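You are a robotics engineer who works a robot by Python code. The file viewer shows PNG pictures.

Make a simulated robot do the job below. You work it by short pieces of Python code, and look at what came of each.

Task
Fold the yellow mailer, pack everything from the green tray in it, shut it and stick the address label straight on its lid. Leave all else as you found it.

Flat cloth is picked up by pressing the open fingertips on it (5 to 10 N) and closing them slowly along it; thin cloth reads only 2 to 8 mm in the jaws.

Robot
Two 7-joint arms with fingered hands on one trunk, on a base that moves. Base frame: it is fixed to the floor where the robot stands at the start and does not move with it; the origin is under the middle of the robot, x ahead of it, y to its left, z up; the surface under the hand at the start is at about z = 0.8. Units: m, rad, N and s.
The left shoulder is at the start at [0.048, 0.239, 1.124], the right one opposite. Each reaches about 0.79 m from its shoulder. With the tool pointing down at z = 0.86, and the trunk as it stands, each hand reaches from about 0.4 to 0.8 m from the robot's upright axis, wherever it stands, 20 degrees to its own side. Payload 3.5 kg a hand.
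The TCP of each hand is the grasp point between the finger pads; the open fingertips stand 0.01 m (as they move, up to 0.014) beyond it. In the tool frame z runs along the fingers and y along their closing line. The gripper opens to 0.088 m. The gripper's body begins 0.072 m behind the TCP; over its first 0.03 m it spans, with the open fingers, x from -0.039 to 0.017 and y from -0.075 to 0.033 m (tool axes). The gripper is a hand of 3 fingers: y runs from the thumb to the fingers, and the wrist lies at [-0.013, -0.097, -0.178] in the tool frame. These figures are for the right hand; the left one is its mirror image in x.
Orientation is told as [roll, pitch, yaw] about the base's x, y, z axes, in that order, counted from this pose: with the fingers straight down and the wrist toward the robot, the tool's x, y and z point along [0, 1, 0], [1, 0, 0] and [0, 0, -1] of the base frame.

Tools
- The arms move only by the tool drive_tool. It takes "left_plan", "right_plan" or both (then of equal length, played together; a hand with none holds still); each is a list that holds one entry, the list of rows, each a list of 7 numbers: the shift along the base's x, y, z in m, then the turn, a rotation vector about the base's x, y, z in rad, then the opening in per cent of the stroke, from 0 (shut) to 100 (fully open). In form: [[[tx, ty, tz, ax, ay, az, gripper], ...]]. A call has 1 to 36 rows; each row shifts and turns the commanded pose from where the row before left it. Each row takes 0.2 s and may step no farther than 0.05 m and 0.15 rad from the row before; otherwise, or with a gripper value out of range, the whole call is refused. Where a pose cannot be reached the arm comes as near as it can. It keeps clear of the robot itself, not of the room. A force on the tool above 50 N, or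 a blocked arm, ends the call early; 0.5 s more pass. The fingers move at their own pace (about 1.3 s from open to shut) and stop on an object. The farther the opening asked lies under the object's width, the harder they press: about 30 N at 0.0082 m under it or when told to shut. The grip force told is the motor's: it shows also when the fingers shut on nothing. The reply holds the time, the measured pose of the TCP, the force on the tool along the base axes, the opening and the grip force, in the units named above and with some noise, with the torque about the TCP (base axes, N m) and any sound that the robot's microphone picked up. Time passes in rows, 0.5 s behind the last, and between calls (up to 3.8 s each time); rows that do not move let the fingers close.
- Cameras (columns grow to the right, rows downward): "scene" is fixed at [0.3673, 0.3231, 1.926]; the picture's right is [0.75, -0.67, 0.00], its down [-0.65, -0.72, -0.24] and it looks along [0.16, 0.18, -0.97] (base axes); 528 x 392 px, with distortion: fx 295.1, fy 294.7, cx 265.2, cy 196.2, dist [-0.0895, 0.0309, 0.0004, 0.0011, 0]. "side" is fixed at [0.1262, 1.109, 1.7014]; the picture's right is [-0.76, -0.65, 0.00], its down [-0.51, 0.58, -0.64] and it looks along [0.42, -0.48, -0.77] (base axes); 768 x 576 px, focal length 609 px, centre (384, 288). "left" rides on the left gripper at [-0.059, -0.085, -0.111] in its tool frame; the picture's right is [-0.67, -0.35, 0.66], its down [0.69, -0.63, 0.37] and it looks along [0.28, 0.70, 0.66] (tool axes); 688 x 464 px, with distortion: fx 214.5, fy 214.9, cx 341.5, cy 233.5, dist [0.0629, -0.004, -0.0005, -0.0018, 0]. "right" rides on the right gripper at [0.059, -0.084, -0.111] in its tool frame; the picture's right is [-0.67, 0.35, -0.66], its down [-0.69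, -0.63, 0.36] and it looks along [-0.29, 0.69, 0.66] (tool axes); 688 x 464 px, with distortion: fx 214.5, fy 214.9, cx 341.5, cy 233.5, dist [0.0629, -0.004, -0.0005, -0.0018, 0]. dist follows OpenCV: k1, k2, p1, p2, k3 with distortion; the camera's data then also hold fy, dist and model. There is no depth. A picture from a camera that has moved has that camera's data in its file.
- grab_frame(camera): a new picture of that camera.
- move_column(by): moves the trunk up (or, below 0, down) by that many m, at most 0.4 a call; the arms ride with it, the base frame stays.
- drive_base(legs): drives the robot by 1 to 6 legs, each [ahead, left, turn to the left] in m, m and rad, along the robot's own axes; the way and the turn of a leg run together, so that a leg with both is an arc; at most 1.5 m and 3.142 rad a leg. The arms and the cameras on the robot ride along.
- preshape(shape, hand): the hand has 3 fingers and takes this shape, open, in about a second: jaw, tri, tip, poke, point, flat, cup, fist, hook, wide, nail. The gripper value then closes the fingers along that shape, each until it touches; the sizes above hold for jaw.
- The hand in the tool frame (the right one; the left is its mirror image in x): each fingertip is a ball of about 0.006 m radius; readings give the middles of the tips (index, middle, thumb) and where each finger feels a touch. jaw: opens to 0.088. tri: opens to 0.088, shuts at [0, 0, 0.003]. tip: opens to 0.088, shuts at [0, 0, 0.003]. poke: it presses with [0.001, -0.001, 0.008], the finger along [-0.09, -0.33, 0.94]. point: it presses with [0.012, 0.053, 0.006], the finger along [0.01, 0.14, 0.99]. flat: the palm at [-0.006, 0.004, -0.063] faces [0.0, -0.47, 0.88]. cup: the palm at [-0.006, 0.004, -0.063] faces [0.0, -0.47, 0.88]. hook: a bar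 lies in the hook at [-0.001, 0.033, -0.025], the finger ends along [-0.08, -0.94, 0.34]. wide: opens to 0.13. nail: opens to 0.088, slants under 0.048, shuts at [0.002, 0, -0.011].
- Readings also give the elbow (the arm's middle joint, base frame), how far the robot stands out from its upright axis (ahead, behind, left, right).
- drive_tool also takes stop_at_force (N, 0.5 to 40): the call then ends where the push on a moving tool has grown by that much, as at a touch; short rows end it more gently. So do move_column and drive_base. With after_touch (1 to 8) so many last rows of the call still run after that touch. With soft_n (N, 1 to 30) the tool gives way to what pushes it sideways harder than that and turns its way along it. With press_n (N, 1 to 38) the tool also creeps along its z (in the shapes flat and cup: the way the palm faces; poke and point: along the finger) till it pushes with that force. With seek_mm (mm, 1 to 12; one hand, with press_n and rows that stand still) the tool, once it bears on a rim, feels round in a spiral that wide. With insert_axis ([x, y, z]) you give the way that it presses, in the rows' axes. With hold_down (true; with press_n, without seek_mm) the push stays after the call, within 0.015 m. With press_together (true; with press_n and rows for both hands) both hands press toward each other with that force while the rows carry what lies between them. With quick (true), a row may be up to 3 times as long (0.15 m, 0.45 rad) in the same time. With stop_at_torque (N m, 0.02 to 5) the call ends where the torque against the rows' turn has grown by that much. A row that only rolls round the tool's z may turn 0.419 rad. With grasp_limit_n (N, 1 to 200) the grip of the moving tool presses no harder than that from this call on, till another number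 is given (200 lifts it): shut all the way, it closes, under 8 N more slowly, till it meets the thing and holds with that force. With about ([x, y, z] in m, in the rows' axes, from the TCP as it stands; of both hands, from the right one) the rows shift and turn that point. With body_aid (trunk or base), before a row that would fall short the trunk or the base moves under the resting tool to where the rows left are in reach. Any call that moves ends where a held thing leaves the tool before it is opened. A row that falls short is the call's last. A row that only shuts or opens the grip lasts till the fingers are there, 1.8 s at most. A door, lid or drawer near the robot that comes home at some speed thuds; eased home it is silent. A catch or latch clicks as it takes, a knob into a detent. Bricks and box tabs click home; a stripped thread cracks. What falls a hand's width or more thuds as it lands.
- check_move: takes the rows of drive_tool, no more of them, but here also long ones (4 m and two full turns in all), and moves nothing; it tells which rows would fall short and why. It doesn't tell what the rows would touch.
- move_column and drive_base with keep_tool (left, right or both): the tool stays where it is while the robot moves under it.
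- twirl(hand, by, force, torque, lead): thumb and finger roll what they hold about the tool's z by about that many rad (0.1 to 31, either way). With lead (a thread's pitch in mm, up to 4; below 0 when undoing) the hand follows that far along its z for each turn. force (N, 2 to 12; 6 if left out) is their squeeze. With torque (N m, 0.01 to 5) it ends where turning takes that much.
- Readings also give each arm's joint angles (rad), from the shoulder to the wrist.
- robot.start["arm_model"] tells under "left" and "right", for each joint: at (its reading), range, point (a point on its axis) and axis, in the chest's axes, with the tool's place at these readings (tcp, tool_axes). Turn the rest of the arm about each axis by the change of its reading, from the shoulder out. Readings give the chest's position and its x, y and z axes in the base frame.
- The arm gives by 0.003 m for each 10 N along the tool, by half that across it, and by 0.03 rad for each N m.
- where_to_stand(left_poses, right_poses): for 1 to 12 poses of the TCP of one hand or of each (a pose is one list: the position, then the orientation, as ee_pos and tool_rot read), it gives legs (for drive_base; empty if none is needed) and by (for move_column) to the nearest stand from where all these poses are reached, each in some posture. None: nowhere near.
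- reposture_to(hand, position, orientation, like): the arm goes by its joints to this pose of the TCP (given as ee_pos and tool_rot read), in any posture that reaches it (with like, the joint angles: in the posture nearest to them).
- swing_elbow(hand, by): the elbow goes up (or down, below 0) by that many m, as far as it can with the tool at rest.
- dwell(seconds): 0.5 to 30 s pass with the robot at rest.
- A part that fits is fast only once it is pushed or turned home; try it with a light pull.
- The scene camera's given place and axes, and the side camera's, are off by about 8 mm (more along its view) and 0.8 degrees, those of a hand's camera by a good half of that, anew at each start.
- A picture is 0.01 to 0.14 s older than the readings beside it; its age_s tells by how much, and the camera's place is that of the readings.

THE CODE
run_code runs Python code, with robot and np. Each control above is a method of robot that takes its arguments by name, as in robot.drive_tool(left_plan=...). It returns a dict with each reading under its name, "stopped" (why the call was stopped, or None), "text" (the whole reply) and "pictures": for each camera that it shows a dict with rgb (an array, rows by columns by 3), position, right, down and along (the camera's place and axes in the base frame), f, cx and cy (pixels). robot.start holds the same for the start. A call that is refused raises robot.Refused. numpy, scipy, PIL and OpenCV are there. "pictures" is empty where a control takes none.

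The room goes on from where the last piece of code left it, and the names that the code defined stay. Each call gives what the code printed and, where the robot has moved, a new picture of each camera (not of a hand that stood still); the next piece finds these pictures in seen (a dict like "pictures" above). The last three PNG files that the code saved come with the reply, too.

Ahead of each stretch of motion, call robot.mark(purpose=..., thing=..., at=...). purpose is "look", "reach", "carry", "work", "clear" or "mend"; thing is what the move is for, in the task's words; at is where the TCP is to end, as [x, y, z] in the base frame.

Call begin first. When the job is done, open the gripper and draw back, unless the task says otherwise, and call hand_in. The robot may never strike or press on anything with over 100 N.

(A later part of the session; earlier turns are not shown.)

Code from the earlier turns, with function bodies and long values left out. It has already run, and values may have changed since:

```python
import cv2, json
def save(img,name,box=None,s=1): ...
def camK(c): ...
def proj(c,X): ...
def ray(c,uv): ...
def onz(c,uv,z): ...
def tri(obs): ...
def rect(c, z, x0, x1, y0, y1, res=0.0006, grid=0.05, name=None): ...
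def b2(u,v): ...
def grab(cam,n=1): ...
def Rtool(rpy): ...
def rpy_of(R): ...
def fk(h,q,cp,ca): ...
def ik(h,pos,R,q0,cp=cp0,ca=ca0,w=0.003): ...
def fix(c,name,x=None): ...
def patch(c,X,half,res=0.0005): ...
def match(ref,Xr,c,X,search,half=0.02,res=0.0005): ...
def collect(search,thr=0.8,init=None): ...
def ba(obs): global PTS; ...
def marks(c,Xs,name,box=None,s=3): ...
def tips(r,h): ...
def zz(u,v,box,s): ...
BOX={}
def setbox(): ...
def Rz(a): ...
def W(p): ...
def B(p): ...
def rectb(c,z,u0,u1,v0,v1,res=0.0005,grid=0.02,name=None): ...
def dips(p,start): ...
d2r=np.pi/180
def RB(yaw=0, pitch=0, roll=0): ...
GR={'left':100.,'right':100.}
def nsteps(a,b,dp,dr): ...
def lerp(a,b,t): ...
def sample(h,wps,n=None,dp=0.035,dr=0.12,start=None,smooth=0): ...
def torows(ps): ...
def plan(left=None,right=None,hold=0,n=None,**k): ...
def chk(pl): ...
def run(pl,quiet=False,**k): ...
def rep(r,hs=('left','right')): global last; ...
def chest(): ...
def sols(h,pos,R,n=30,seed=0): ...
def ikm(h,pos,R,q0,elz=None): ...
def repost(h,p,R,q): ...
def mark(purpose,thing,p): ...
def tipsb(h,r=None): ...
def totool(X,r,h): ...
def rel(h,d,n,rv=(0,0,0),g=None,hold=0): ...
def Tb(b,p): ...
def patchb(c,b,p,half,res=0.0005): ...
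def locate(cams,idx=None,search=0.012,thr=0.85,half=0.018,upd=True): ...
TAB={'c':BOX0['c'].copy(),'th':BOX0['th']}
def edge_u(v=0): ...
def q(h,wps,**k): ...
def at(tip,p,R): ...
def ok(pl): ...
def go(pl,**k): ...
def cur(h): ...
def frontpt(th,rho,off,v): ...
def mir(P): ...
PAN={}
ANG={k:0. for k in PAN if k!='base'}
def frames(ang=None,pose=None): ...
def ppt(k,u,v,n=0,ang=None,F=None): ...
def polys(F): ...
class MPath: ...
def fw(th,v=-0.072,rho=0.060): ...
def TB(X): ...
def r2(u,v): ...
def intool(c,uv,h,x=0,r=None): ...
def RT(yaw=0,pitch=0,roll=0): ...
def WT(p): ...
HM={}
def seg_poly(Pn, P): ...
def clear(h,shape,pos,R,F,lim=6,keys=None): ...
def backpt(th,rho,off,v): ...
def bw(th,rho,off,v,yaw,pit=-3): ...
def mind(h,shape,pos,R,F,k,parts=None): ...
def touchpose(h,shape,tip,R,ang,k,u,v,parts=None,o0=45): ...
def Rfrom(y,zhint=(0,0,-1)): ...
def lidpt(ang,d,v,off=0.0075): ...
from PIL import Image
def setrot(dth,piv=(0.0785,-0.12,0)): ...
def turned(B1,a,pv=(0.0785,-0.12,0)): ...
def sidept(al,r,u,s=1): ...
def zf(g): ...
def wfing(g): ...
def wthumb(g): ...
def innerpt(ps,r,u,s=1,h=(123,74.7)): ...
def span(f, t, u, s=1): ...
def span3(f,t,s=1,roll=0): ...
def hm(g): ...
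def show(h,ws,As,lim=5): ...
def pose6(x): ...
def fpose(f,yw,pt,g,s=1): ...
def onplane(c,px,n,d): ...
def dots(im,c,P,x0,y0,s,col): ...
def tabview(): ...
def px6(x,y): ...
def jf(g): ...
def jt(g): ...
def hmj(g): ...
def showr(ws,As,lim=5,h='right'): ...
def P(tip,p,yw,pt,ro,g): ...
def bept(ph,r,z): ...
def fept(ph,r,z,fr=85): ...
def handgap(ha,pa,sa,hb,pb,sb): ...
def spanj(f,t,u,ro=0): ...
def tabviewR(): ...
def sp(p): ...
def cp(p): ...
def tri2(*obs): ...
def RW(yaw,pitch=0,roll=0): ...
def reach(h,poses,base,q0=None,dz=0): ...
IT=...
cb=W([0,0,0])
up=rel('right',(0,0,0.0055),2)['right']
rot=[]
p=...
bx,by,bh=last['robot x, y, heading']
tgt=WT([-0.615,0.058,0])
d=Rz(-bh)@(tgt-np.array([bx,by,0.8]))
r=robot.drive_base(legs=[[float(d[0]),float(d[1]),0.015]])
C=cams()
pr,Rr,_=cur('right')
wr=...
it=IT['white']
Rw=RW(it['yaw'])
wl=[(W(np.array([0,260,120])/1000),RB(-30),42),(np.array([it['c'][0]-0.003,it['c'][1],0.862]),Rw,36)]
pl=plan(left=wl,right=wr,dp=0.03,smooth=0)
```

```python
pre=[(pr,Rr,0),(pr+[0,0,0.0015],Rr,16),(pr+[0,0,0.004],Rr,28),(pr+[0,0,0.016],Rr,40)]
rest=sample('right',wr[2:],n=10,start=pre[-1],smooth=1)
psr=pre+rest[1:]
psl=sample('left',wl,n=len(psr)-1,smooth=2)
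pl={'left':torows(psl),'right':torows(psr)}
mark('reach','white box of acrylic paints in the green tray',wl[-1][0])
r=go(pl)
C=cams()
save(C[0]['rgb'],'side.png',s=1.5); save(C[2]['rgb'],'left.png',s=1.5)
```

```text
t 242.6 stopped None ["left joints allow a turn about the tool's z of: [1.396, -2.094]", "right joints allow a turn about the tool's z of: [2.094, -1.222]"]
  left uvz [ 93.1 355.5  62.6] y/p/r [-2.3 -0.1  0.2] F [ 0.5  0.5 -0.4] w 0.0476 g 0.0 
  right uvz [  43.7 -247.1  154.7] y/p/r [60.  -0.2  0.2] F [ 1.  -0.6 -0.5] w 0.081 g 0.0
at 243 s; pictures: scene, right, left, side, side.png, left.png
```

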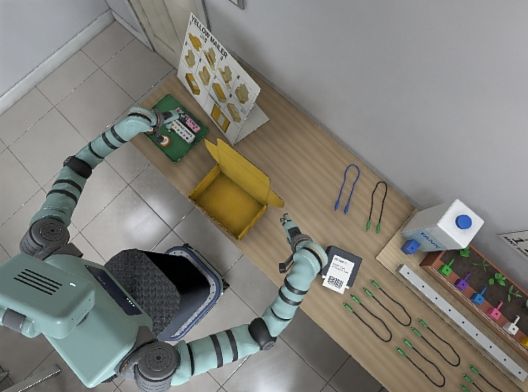

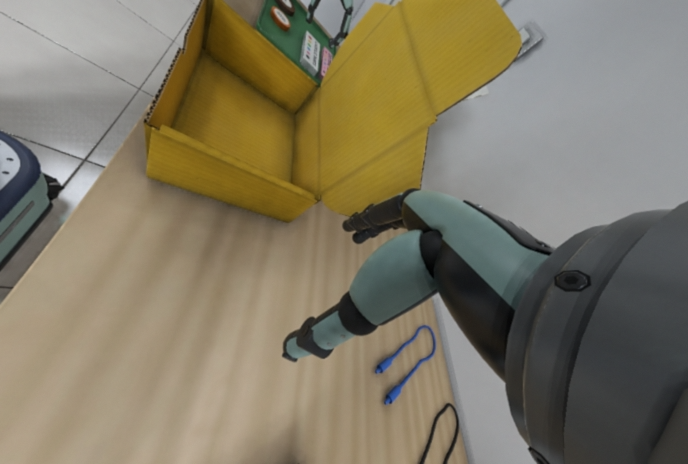

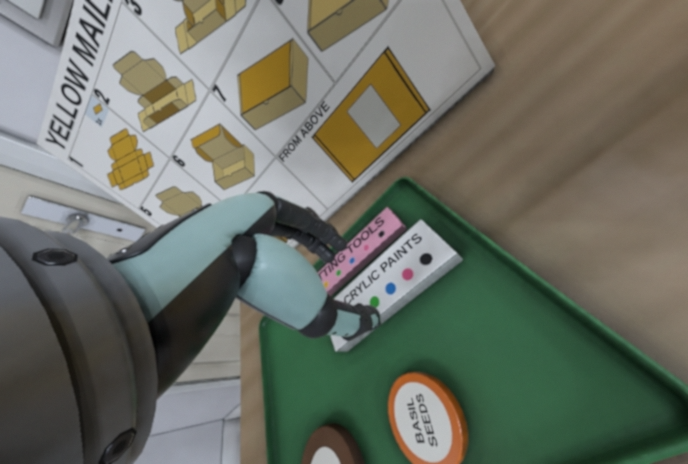

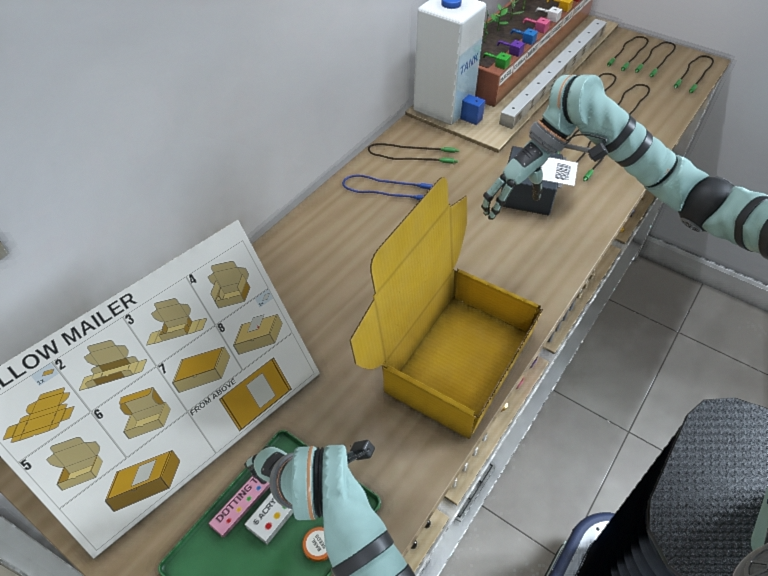

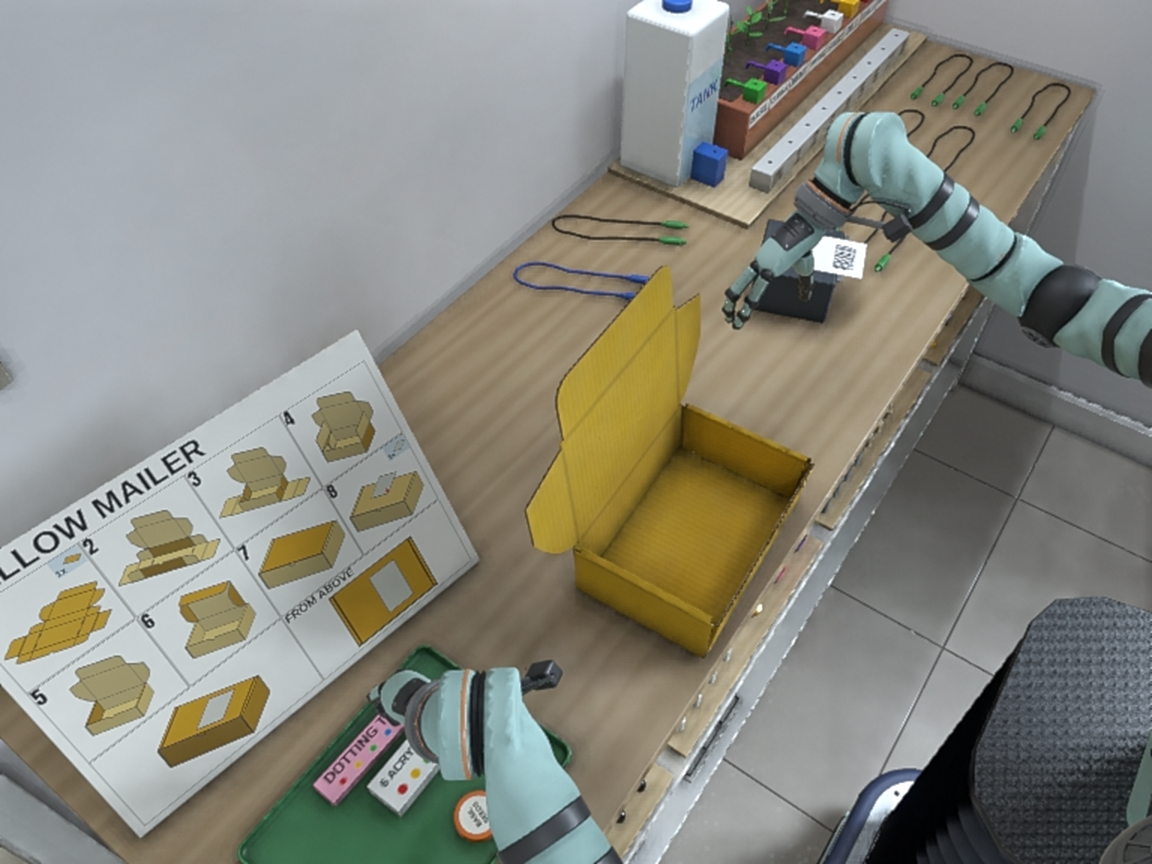

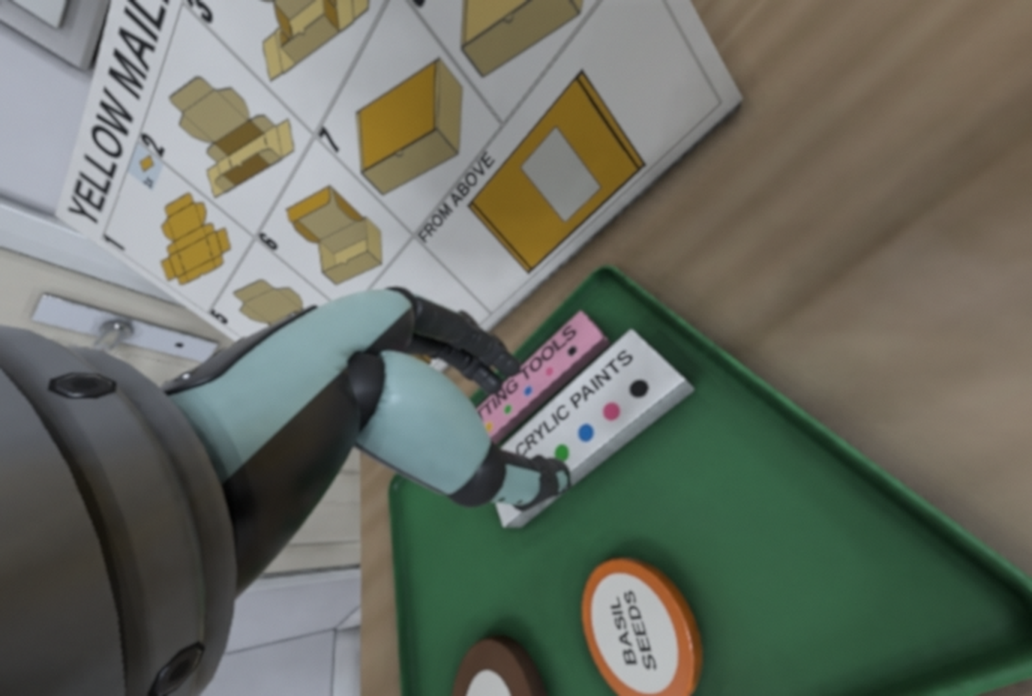

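```python
IT['white']['L']=125.5; IT['pink']['L']=139.6
def outl(k,z=None):
    it=IT[k]; z=z or it['top']
    if 'L' in it:
        p=np.array([[1,1],[1,-1],[-1,-1],[-1,1],[1,1]])*[it['w']/2000,it['L']/2000]
        p=np.concatenate([np.linspace(a,b,12) for a,b in zip(p,p[1:])])
    else:
        a=np.linspace(0,2*np.pi,40); p=np.c_[np.cos(a),np.sin(a)]*it['w']/2000
    return np.c_[p,np.zeros(len(p))]@Rz(it['yaw']*d2r).T+[it['c'][0],it['c'][1],z]
def ovl(c,curves,name,box,s):
    im=np.array(Image.fromarray(c['rgb']).crop(box).resize((int((box[2]-box[0])*s),int((box[3]-box[1])*s)),Image.LANCZOS))
    for X in curves:
        uv=(proj(c,np.array(X))+0.5-np.array(box[:2]))*s
        cv2.polylines(im,[np.round(uv*8).astype(np.int32)],False,(255,0,0),1,cv2.LINE_AA,3)
    Image.fromarray(im).save(name)
cv=[outl(k) for k in IT]
ovl(C[2],cv,'a.png',(280,180,500,464),4)
ovl(C[0],cv,'b.png',(190,430,380,576),5)
ovl(C[1],cv,'c.png',(130,90,220,170),10)
print(tips(last,'left'))
```

```text
[[0.4832 0.9518 0.8585]
 [0.4818 0.9661 0.8594]
 [0.424  0.9512 0.8594]]
at 243 s; pictures: a.png, b.png, c.png
```

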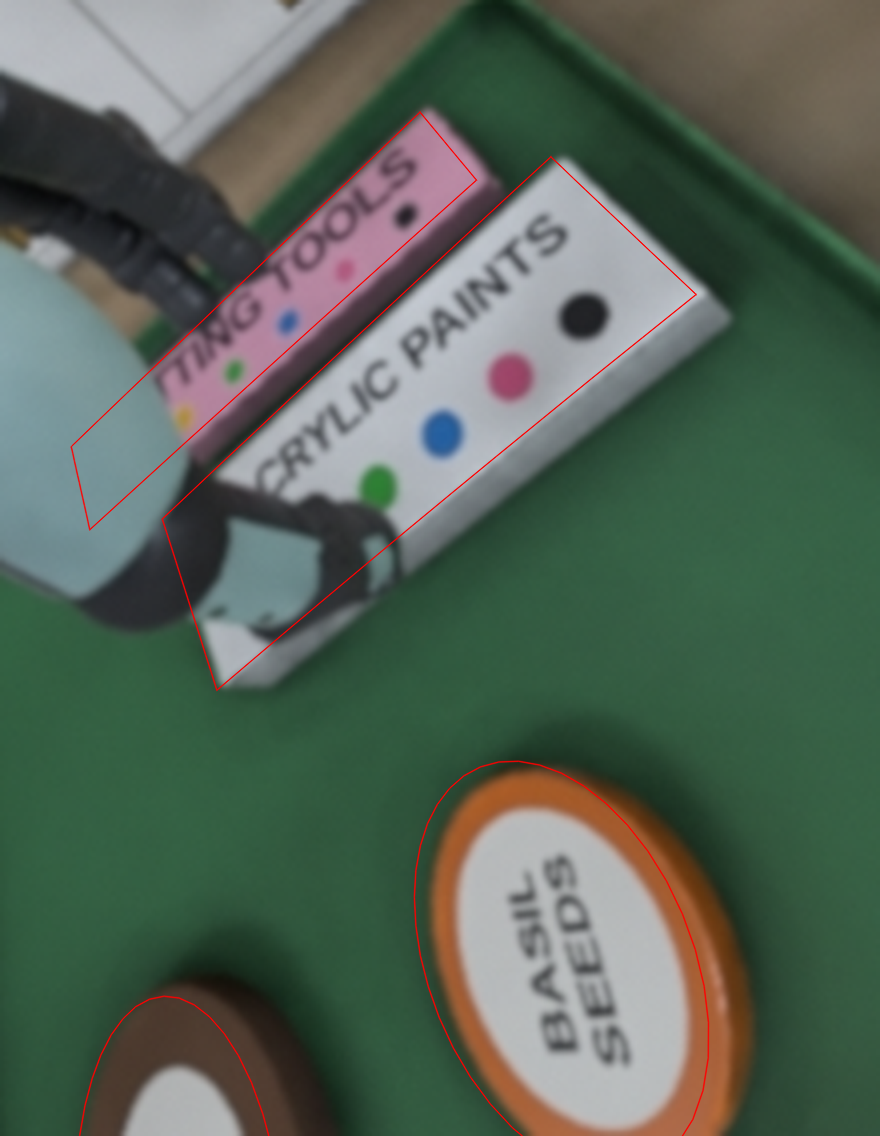

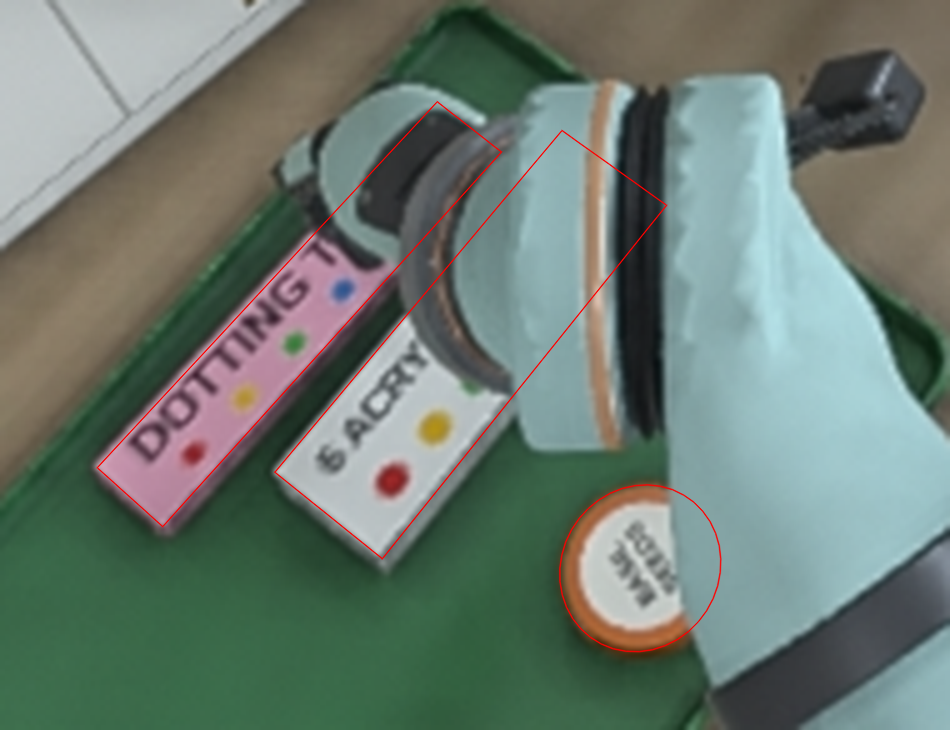

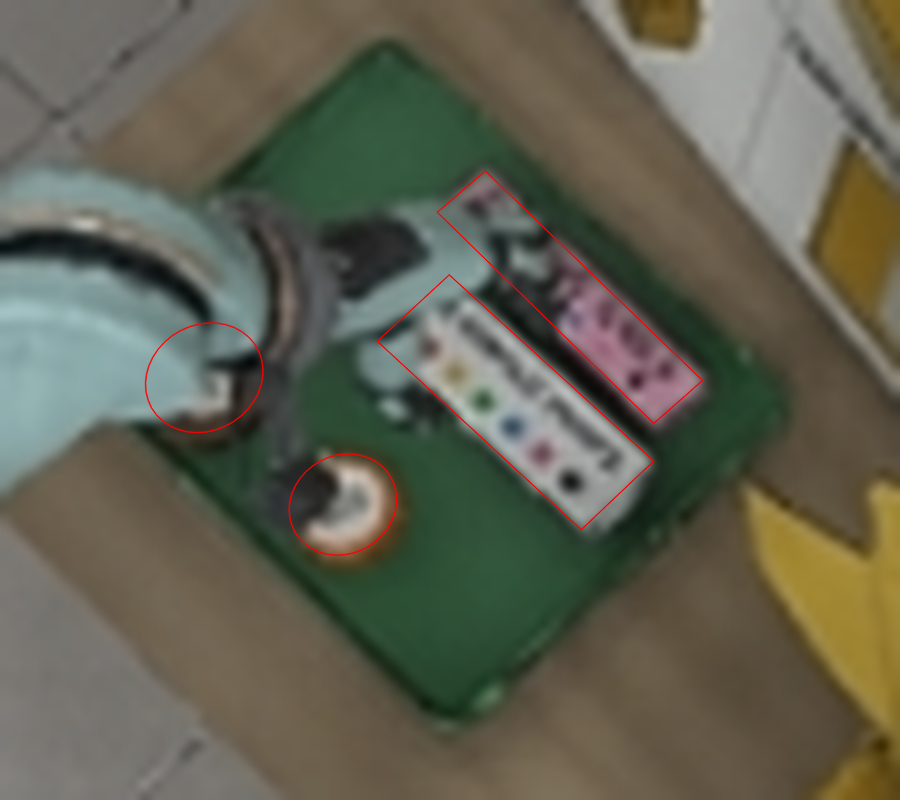

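```python
p,R,g=cur('left')
tg=p+[0.0014,0.0,-0.049]
mark('reach','white box of acrylic paints',tg)
pl=plan(left=[(p+[0.0014,0,-0.02],Rw,36),(tg,Rw,36)],dp=0.01)
r=go(pl,stop_at_force=5)
print(tips(last,'left'))
if not r['stopped']:
    r=run({'left':[[0,0,0,0,0,0,15]]},grasp_limit_n=14)
    print(tips(last,'left'))
C=cams(); save(C[2]['rgb'],'left.png',s=1.5)
```

```text
t 245.4 stopped None ["left joints allow a turn about the tool's z of: [1.396, -1.92]"]
  left uvz [ 95.4 354.1  14.7] y/p/r [-1.9  0.1  0.1] F [0.2 0.4 0.3] w 0.0476 g 0.1 
[[0.4857 0.9509 0.8106]
 [0.4841 0.9653 0.8114]
 [0.4264 0.9499 0.8116]]
t 246.7 stopped None ["left joints allow a turn about the tool's z of: [1.396, -1.92]"]
  left uvz [ 95.2 354.4  14.6] y/p/r [-1.9  0.1  0.1] F [ 0.9 -0.6 -0.1] w 0.0343 g 13.8 [('left_touch', [[-0.0057, 0.0201, 0.0032], [0.0104, 0.0201, 0.0033], [0.0004, -0.0196, 0.0031]])]
[[0.4789 0.951  0.811 ]
 [0.4787 0.9659 0.8114]
 [0.4314 0.9505 0.8121]]
at 247 s; pictures: scene, left, side, left.png
```

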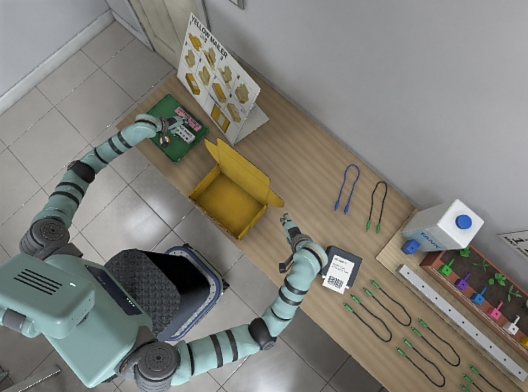

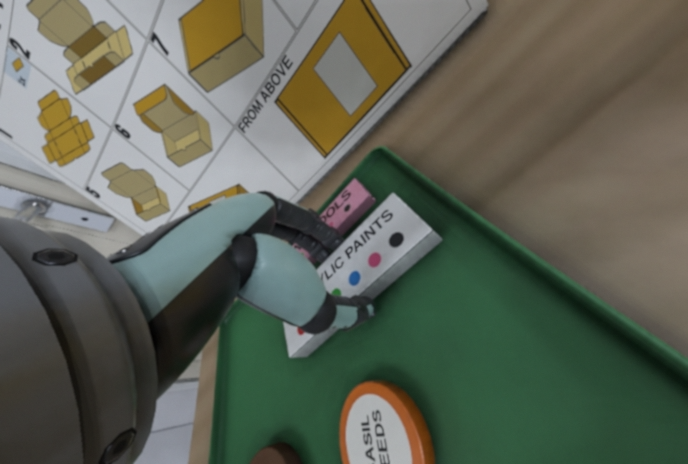

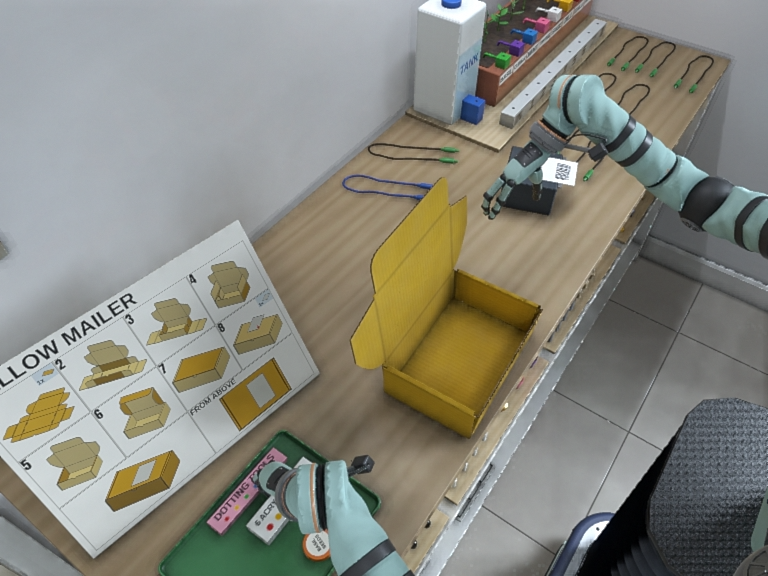

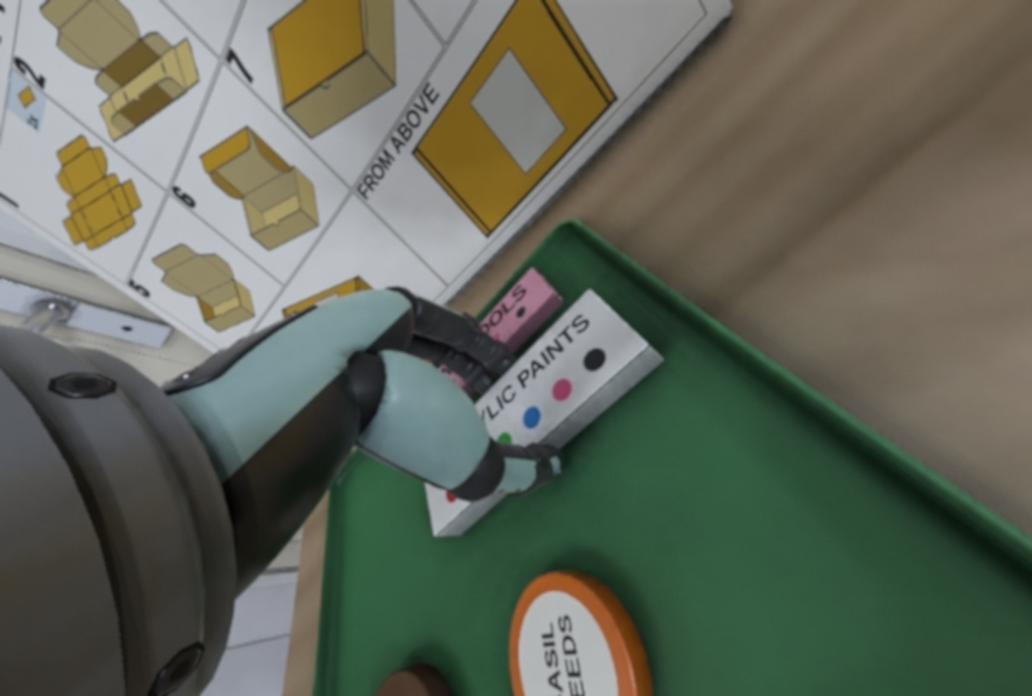

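```python
fit([C[0],C[1],C[3]],['front','back','lid','tuck','duL','duR'],rads=(0.005,0.003,0.003))
print(BOX,{k:round(float(v),1) for k,v in ANG.items()})
def Wm(u,v,z): return W(np.array([u,v,z])/1000)
p,R,g=cur('left')
R0b=RB(0)
wl=[(p+[0,0,0.03],R,g),(Wm(45,270,95),R0b,g),(Wm(22,190,112),R0b,g),(Wm(22,10,112),R0b,g),(Wm(24,-28,85),R0b,g),(Wm(24,-28,24),R0b,g)]
ps=sample('left',wl,dp=0.03,smooth=1)
for x in ps:
    print((B(x[0])*1000).round(),clear('left',hm(33),x[0],x[1],frames(ANG),12))
pl={'left':torows(ps)}; print(ok(pl))
```

```text
fit n [544, 510, 391] med 0.72 x=410.6(+1.9,±0.1) y=586.5(-2.7,±0.1) th=8.7(+1.0,±0.0) front=86.6(+0.0,±0.1) back=85.8(+0.4,±0.2) lid=-2.8(-0.2,±0.3) tuck=-1.4(-0.1,±0.4) duL=-1.1(+0.6,±0.3) duR=-1.7(-0.3,±0.4)
{'c': array([0.4106, 0.5865, 0.8   ]), 'th': np.float64(0.15144029026625233)} {'front': 86.6, 'back': 85.8, 'lid': -2.8, 'tuck': -1.4, 'feL': 90.0, 'beL': 90.0, 'duL': -1.1, 'oL': 89.5, 'sL': 85.0, 'iL': 95.0, 'feR': 90.0, 'beR': 90.0, 'duR': -1.7, 'oR': 90.0, 'sR': 87.0, 'iR': 93.0}
[100. 356.  15.] ['idx2-table 6', 'mid2-table 6', 'th-table 6']
[ 97. 351.  39.] []
[ 86. 335.  57.] []
[ 73. 313.  69.] []
[ 59. 292.  82.] []
[ 47. 269.  93.] []
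[ 37. 243. 101.] []
[ 30. 216. 106.] []
[ 24. 189. 111.] []
[ 22. 160. 112.] []
[ 22. 132. 112.] []
[ 22. 103. 112.] []
[ 22.  74. 112.] []
[ 22.  46. 112.] []
[ 22.  18. 109.] []
[23. -7. 98.] []
[ 24. -23.  79.] []
[ 24. -28.  53.] []
[ 24. -28.  24.] ['idx2-base 12+', 'mid2-base 12+', 'th-base 12+']
True
at 249 s; pictures: scene, side
```

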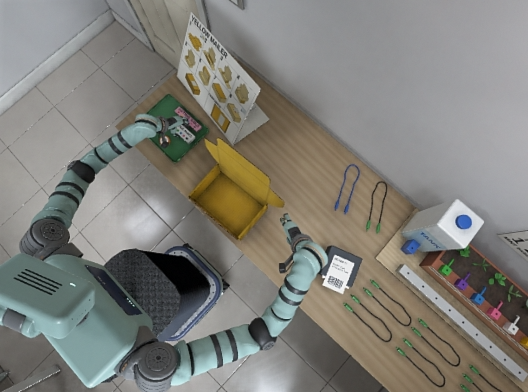

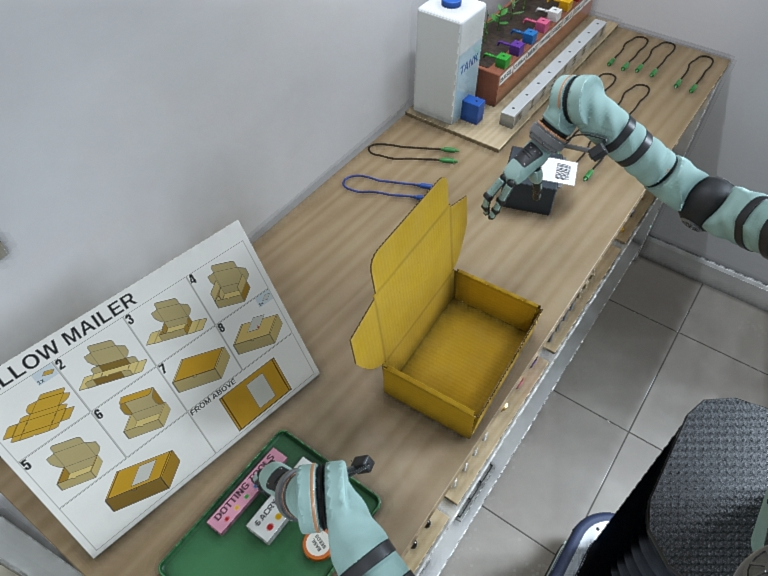

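```python
mark('carry','white box of acrylic paints into the yellow mailer',Wm(24,-28,14))
r=run(pl)
if not r['stopped']:
    r=run(rel('left',[0,0,-0.0125],5),stop_at_force=2.5)
C=cams(); save(C[2]['rgb'],'left.png',s=1.5)
ovl(C[0],[outl(k) for k in IT],'b.png',(190,430,380,576),5)
ovl(C[1],[outl(k) for k in IT],'c.png',(130,90,220,170),10)
```

```text
t 253.6 stopped None ["left joints allow a turn about the tool's z of: [2.094, -1.222]"]
  left uvz [ 24.7 -26.8  23.8] y/p/r [0. 0. 0.] F [-0.3 -0.4 -0.5] w 0.0336 g 14.2 [('left_touch', [[-0.0051, 0.02, 0.0029], [0.0088, 0.0196, 0.0027], [-0.0004, -0.02, 0.0032]])]
t 255.3 stopped stopped in row 5 (left hand): the force on the tool changed by as much as was asked; the commanded pose now lies on the row's line, as far along as the tool got ["left joints allow a turn about the tool's z of: [2.094, -1.222]", "stopped in row 5 (left hand): the force on the tool changed by as much as was asked; the commanded pose now lies on the row's line, as far along as the tool got"]
  left uvz [ 24.7 -27.2  13.4] y/p/r [ 0.  -0.1  0. ] F [-1.   0.2  1. ] w 0.0336 g 14.1 [('left_touch', [[-0.005, 0.0199, 0.0031], [0.0091, 0.0201, 0.0034], [0.0, -0.0197, 0.0032]])]
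at 256 s; pictures: scene, left, side, left.png, b.png, c.png
```

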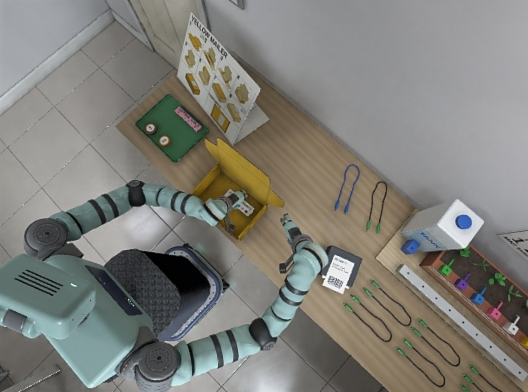

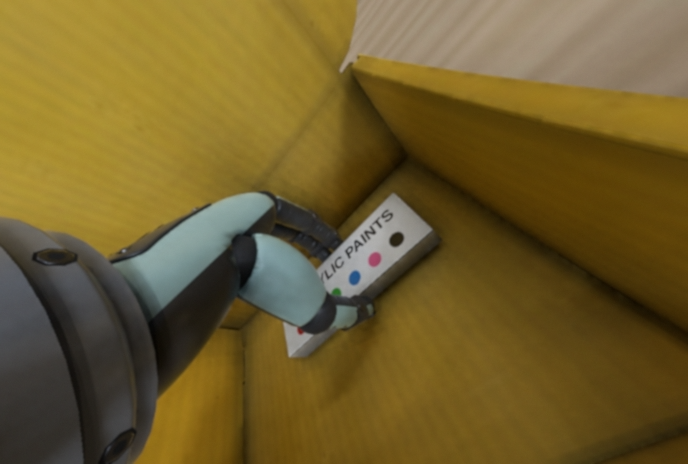

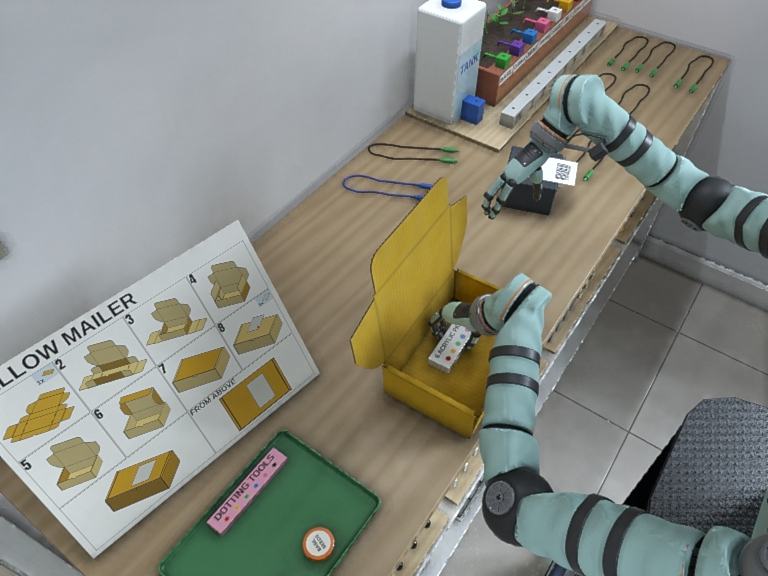

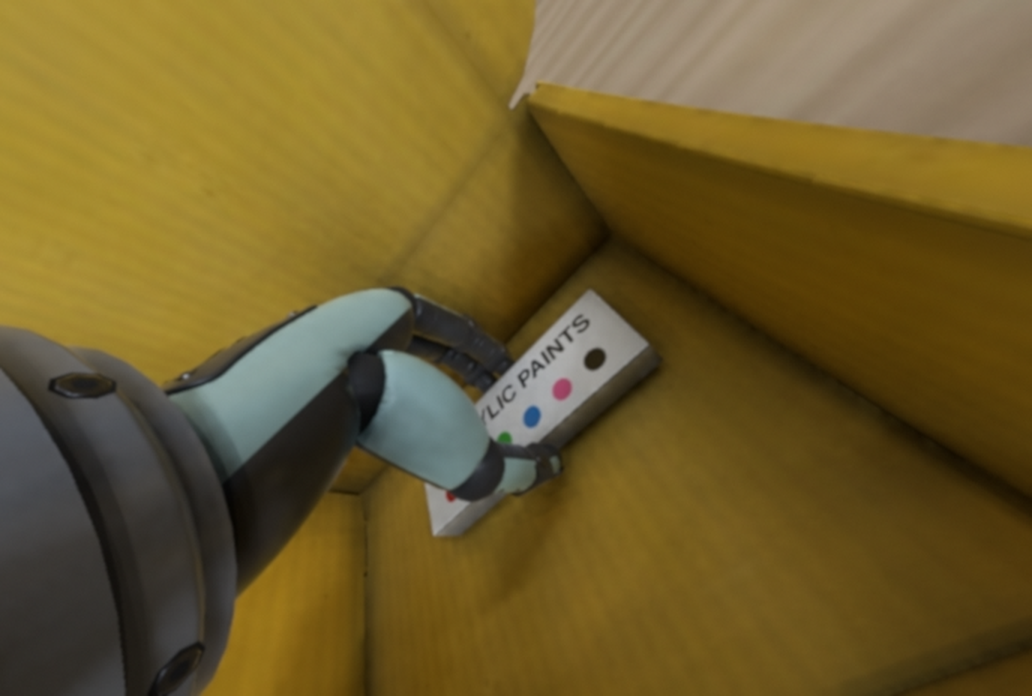

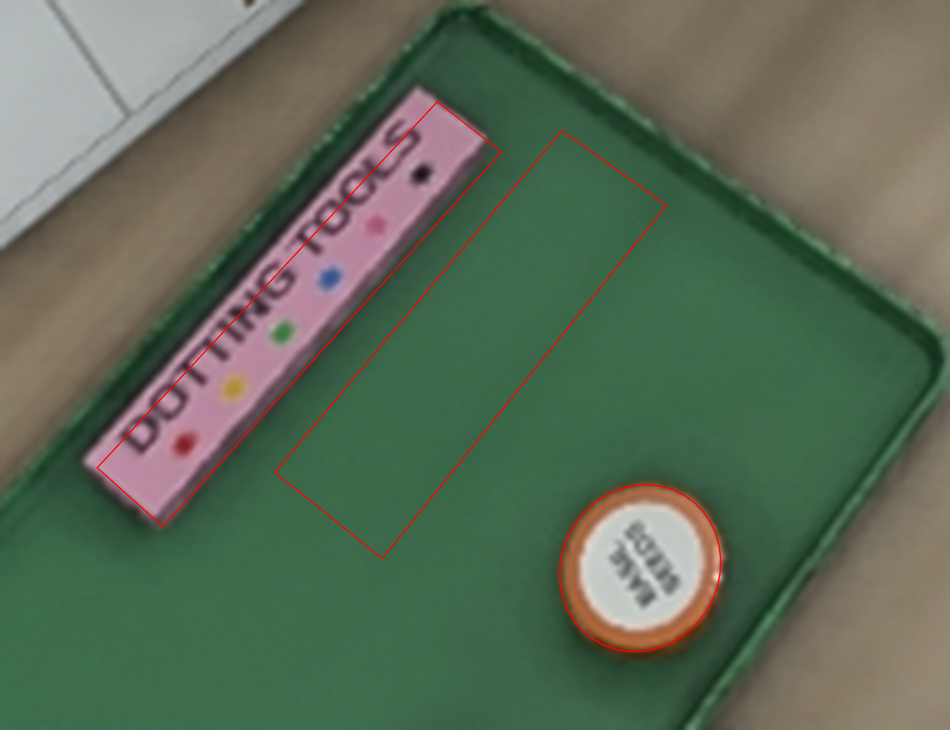

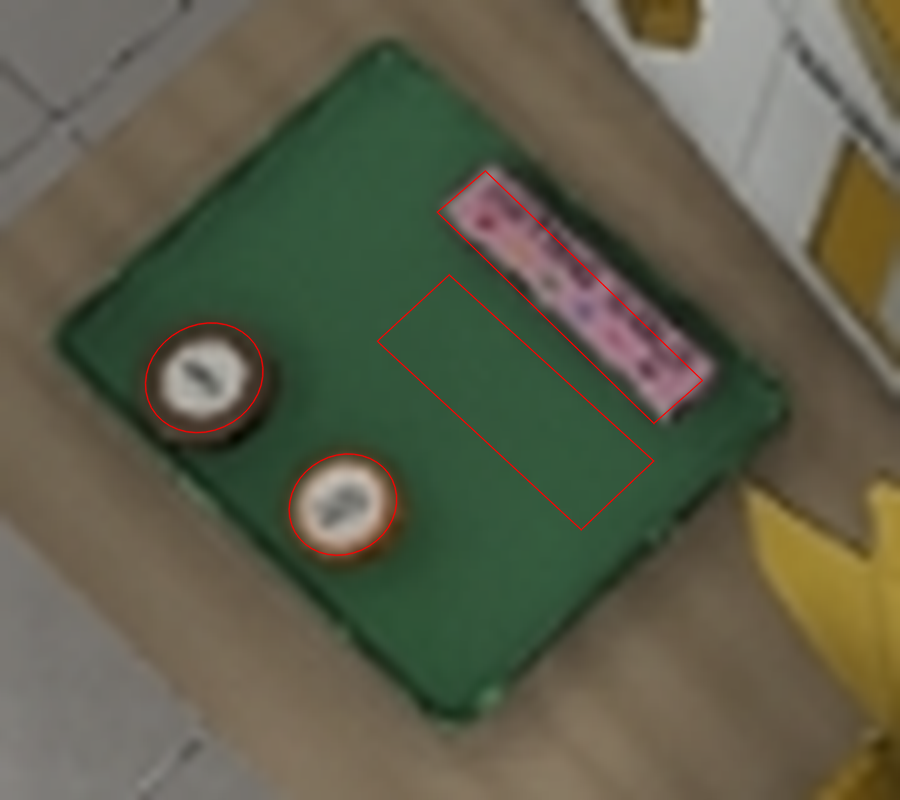

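```python
pp=[np.array(x)/5+[190,430]-0.5 for x in [(83,461),(417,85),(487,137),(156,522)]]
Q=np.array([onz(C[0],x,0.8152) for x in pp]); print(Q.round(4),Q.mean(0))
d=(Q[0]+Q[3]-Q[1]-Q[2])/2; print(np.degrees(np.arctan2(-d[0],d[1])),np.linalg.norm(d))
IT['pink'].update(c=tuple(Q.mean(0)[:2]),yaw=float(np.degrees(np.arctan2(-d[0],d[1]))))
C=cams(n=4)
im=rect(C[0],0.811,0.47,0.56,0.87,1.09,res=0.0002,grid=0.01,name='a.png')
im=rect(C[1],0.811,0.32,0.56,0.85,1.13,res=0.0003,grid=0.01,name='b.png')
```

```text
[[[0.5166 1.053  0.8152]]

 [[0.5299 0.9126 0.8152]]

 [[0.5011 0.9101 0.8152]]

 [[0.4875 1.0502 0.8152]]] [[0.5088 0.9815 0.8152]]
Traceback (most recent call last):
  File "code128", line 3, in <module>
    d=(Q[0]+Q[3]-Q[1]-Q[2])/2; print(np.degrees(np.arctan2(-d[0],d[1])),np.linalg.norm(d))
                                                                 ~^^^
IndexError: index 1 is out of bounds for axis 0 with size 1
at 256 s; pictures: none, as the robot has not moved
```

```python
Q=Q[:,0]
d=(Q[0]+Q[3]-Q[1]-Q[2])/2; print(np.degrees(np.arctan2(-d[0],d[1])),np.linalg.norm(d))
IT['pink'].update(c=tuple(Q.mean(0)[:2]),yaw=float(np.degrees(np.arctan2(-d[0],d[1]))))
C=cams(n=4)
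im=rect(C[0],0.811,0.47,0.56,0.87,1.09,res=0.0002,grid=0.01,name='a.png')
im=rect(C[1],0.811,0.32,0.56,0.85,1.13,res=0.0003,grid=0.01,name='b.png')
```

```text
5.4905015255282485 0.14092567052417063
at 258 s; pictures: a.png, b.png
```

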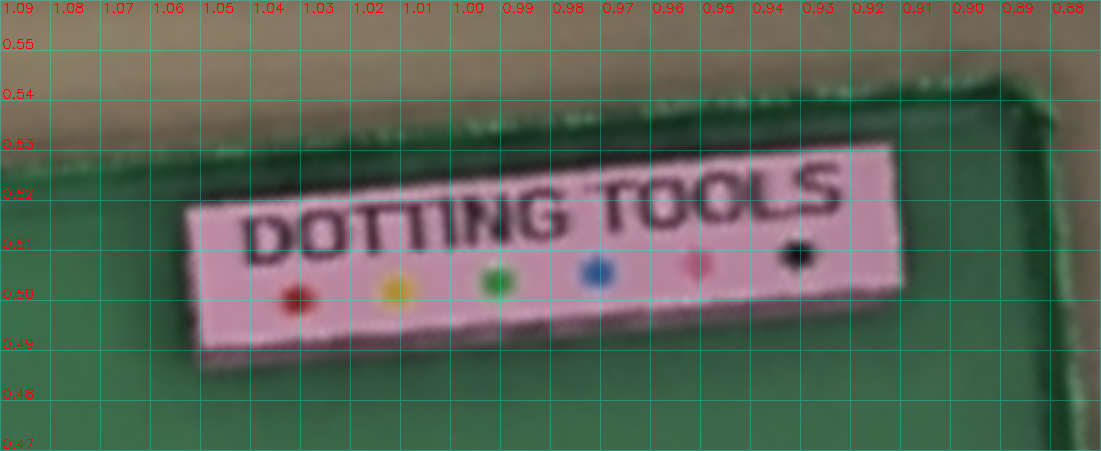

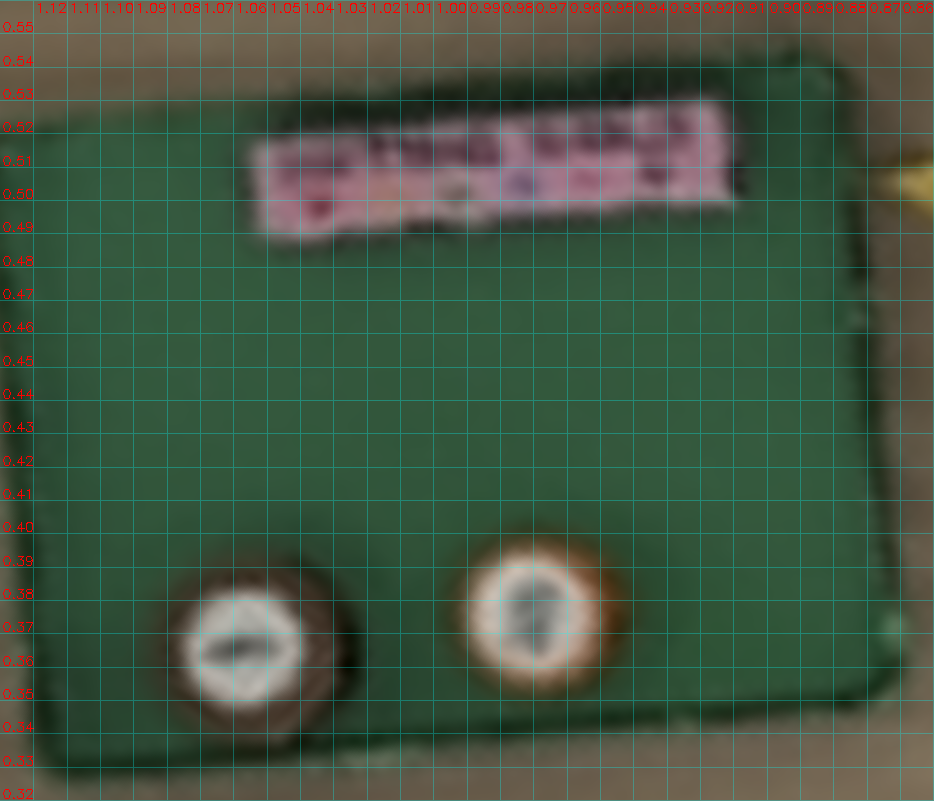

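```python
p,R,g=cur('left')
it=IT['pink']; Rp=RW(it['yaw']); ey=Rp[:,1]
pk=np.array([*it['c'],0.8185])-0.0035*ey
mark('clear','white box of acrylic paints',p+[0,0,0.03])
ps=[(p,R,g),(p,R,36),(p+[0,0,0.003],R,38),(p+[0,0,0.025],R,38)]
wl=[(Wm(22,-15,75),R0b,34),(Wm(22,50,100),R0b,30),(Wm(22,185,102),R0b,27),(Wm(60,280,85),Rp,27),(pk+[0,-0.01,0.04],Rp,27),(pk+[0,0,0.016],Rp,27)]
ps2=sample('left',wl,dp=0.034,smooth=1,start=ps[-1])
for x in ps2:
    print((B(x[0])*1000).round(),clear('left',hm(x[2]),x[0],x[1],frames(ANG),12))
pl={'left':torows(ps+ps2[1:])}; print(ok(pl))
```

```text
[ 25. -27.  38.] ['mid1-back 12+', 'mid1-lid 12+']
[ 23. -12.  66.] []
[22. 12. 84.] []
[22. 43. 95.] []
[ 22.  76. 100.] []
[ 22. 109. 101.] []
[ 22. 142. 101.] []
[ 24. 175. 101.] []
[ 32. 207.  98.] []
[ 43. 238.  93.] []
[ 57. 267.  87.] []
[ 76. 293.  81.] []
[ 99. 316.  74.] []
[122. 339.  67.] []
[142. 359.  55.] []
[153. 376.  34.] []
True
at 259 s; pictures: scene, side
```

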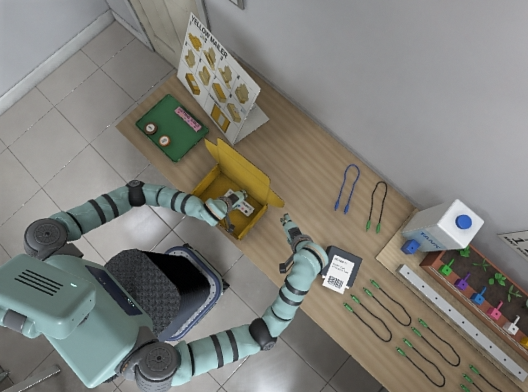

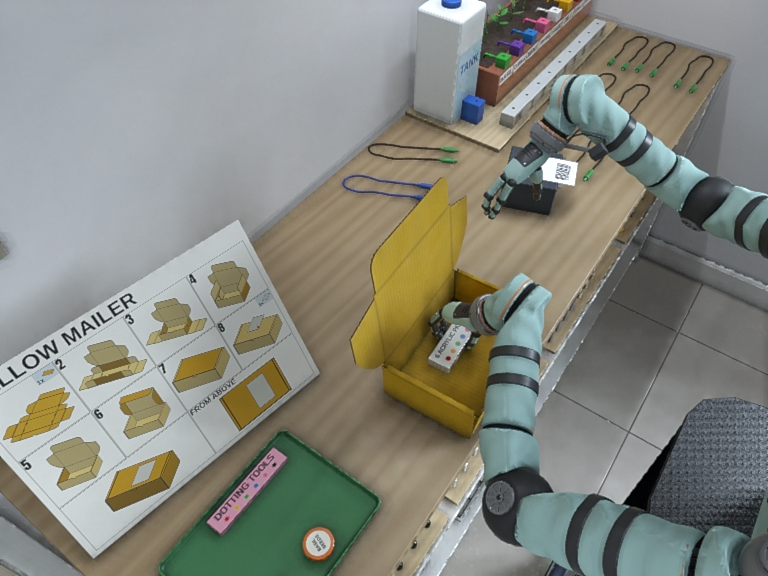

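```python
r=run({'left':torows(ps)})
mark('reach','pink box of dotting tools in the green tray',pk+[0,0,-0.006])
r=run({'left':torows(ps2)})
print(tips(last,'left'))
C=cams(); ovl(C[2],[outl(k) for k in ['pink','wax','basil']],'a.png',(240,160,500,464),4)
```

```text
t 263.3 stopped None ["left joints allow a turn about the tool's z of: [2.094, -1.222]"]
  left uvz [ 23.  -27.6  37.8] y/p/r [ 0.  -0.  -0.1] F [ 0.5 -0.5  0.2] w 0.0492 g 0.1 
t 267.5 stopped None ["left joints allow a turn about the tool's z of: [0.698, -1.571]"]
  left uvz [152.8 375.1  33.2] y/p/r [-3.1  0.2  0.1] F [-0.7 -0.6 -0.4] w 0.0368 g 0.1 
[[0.5299 0.9786 0.8302]
 [0.5286 0.9918 0.8297]
 [0.4804 0.9773 0.8315]]
at 268 s; pictures: scene, left, side, a.png
```

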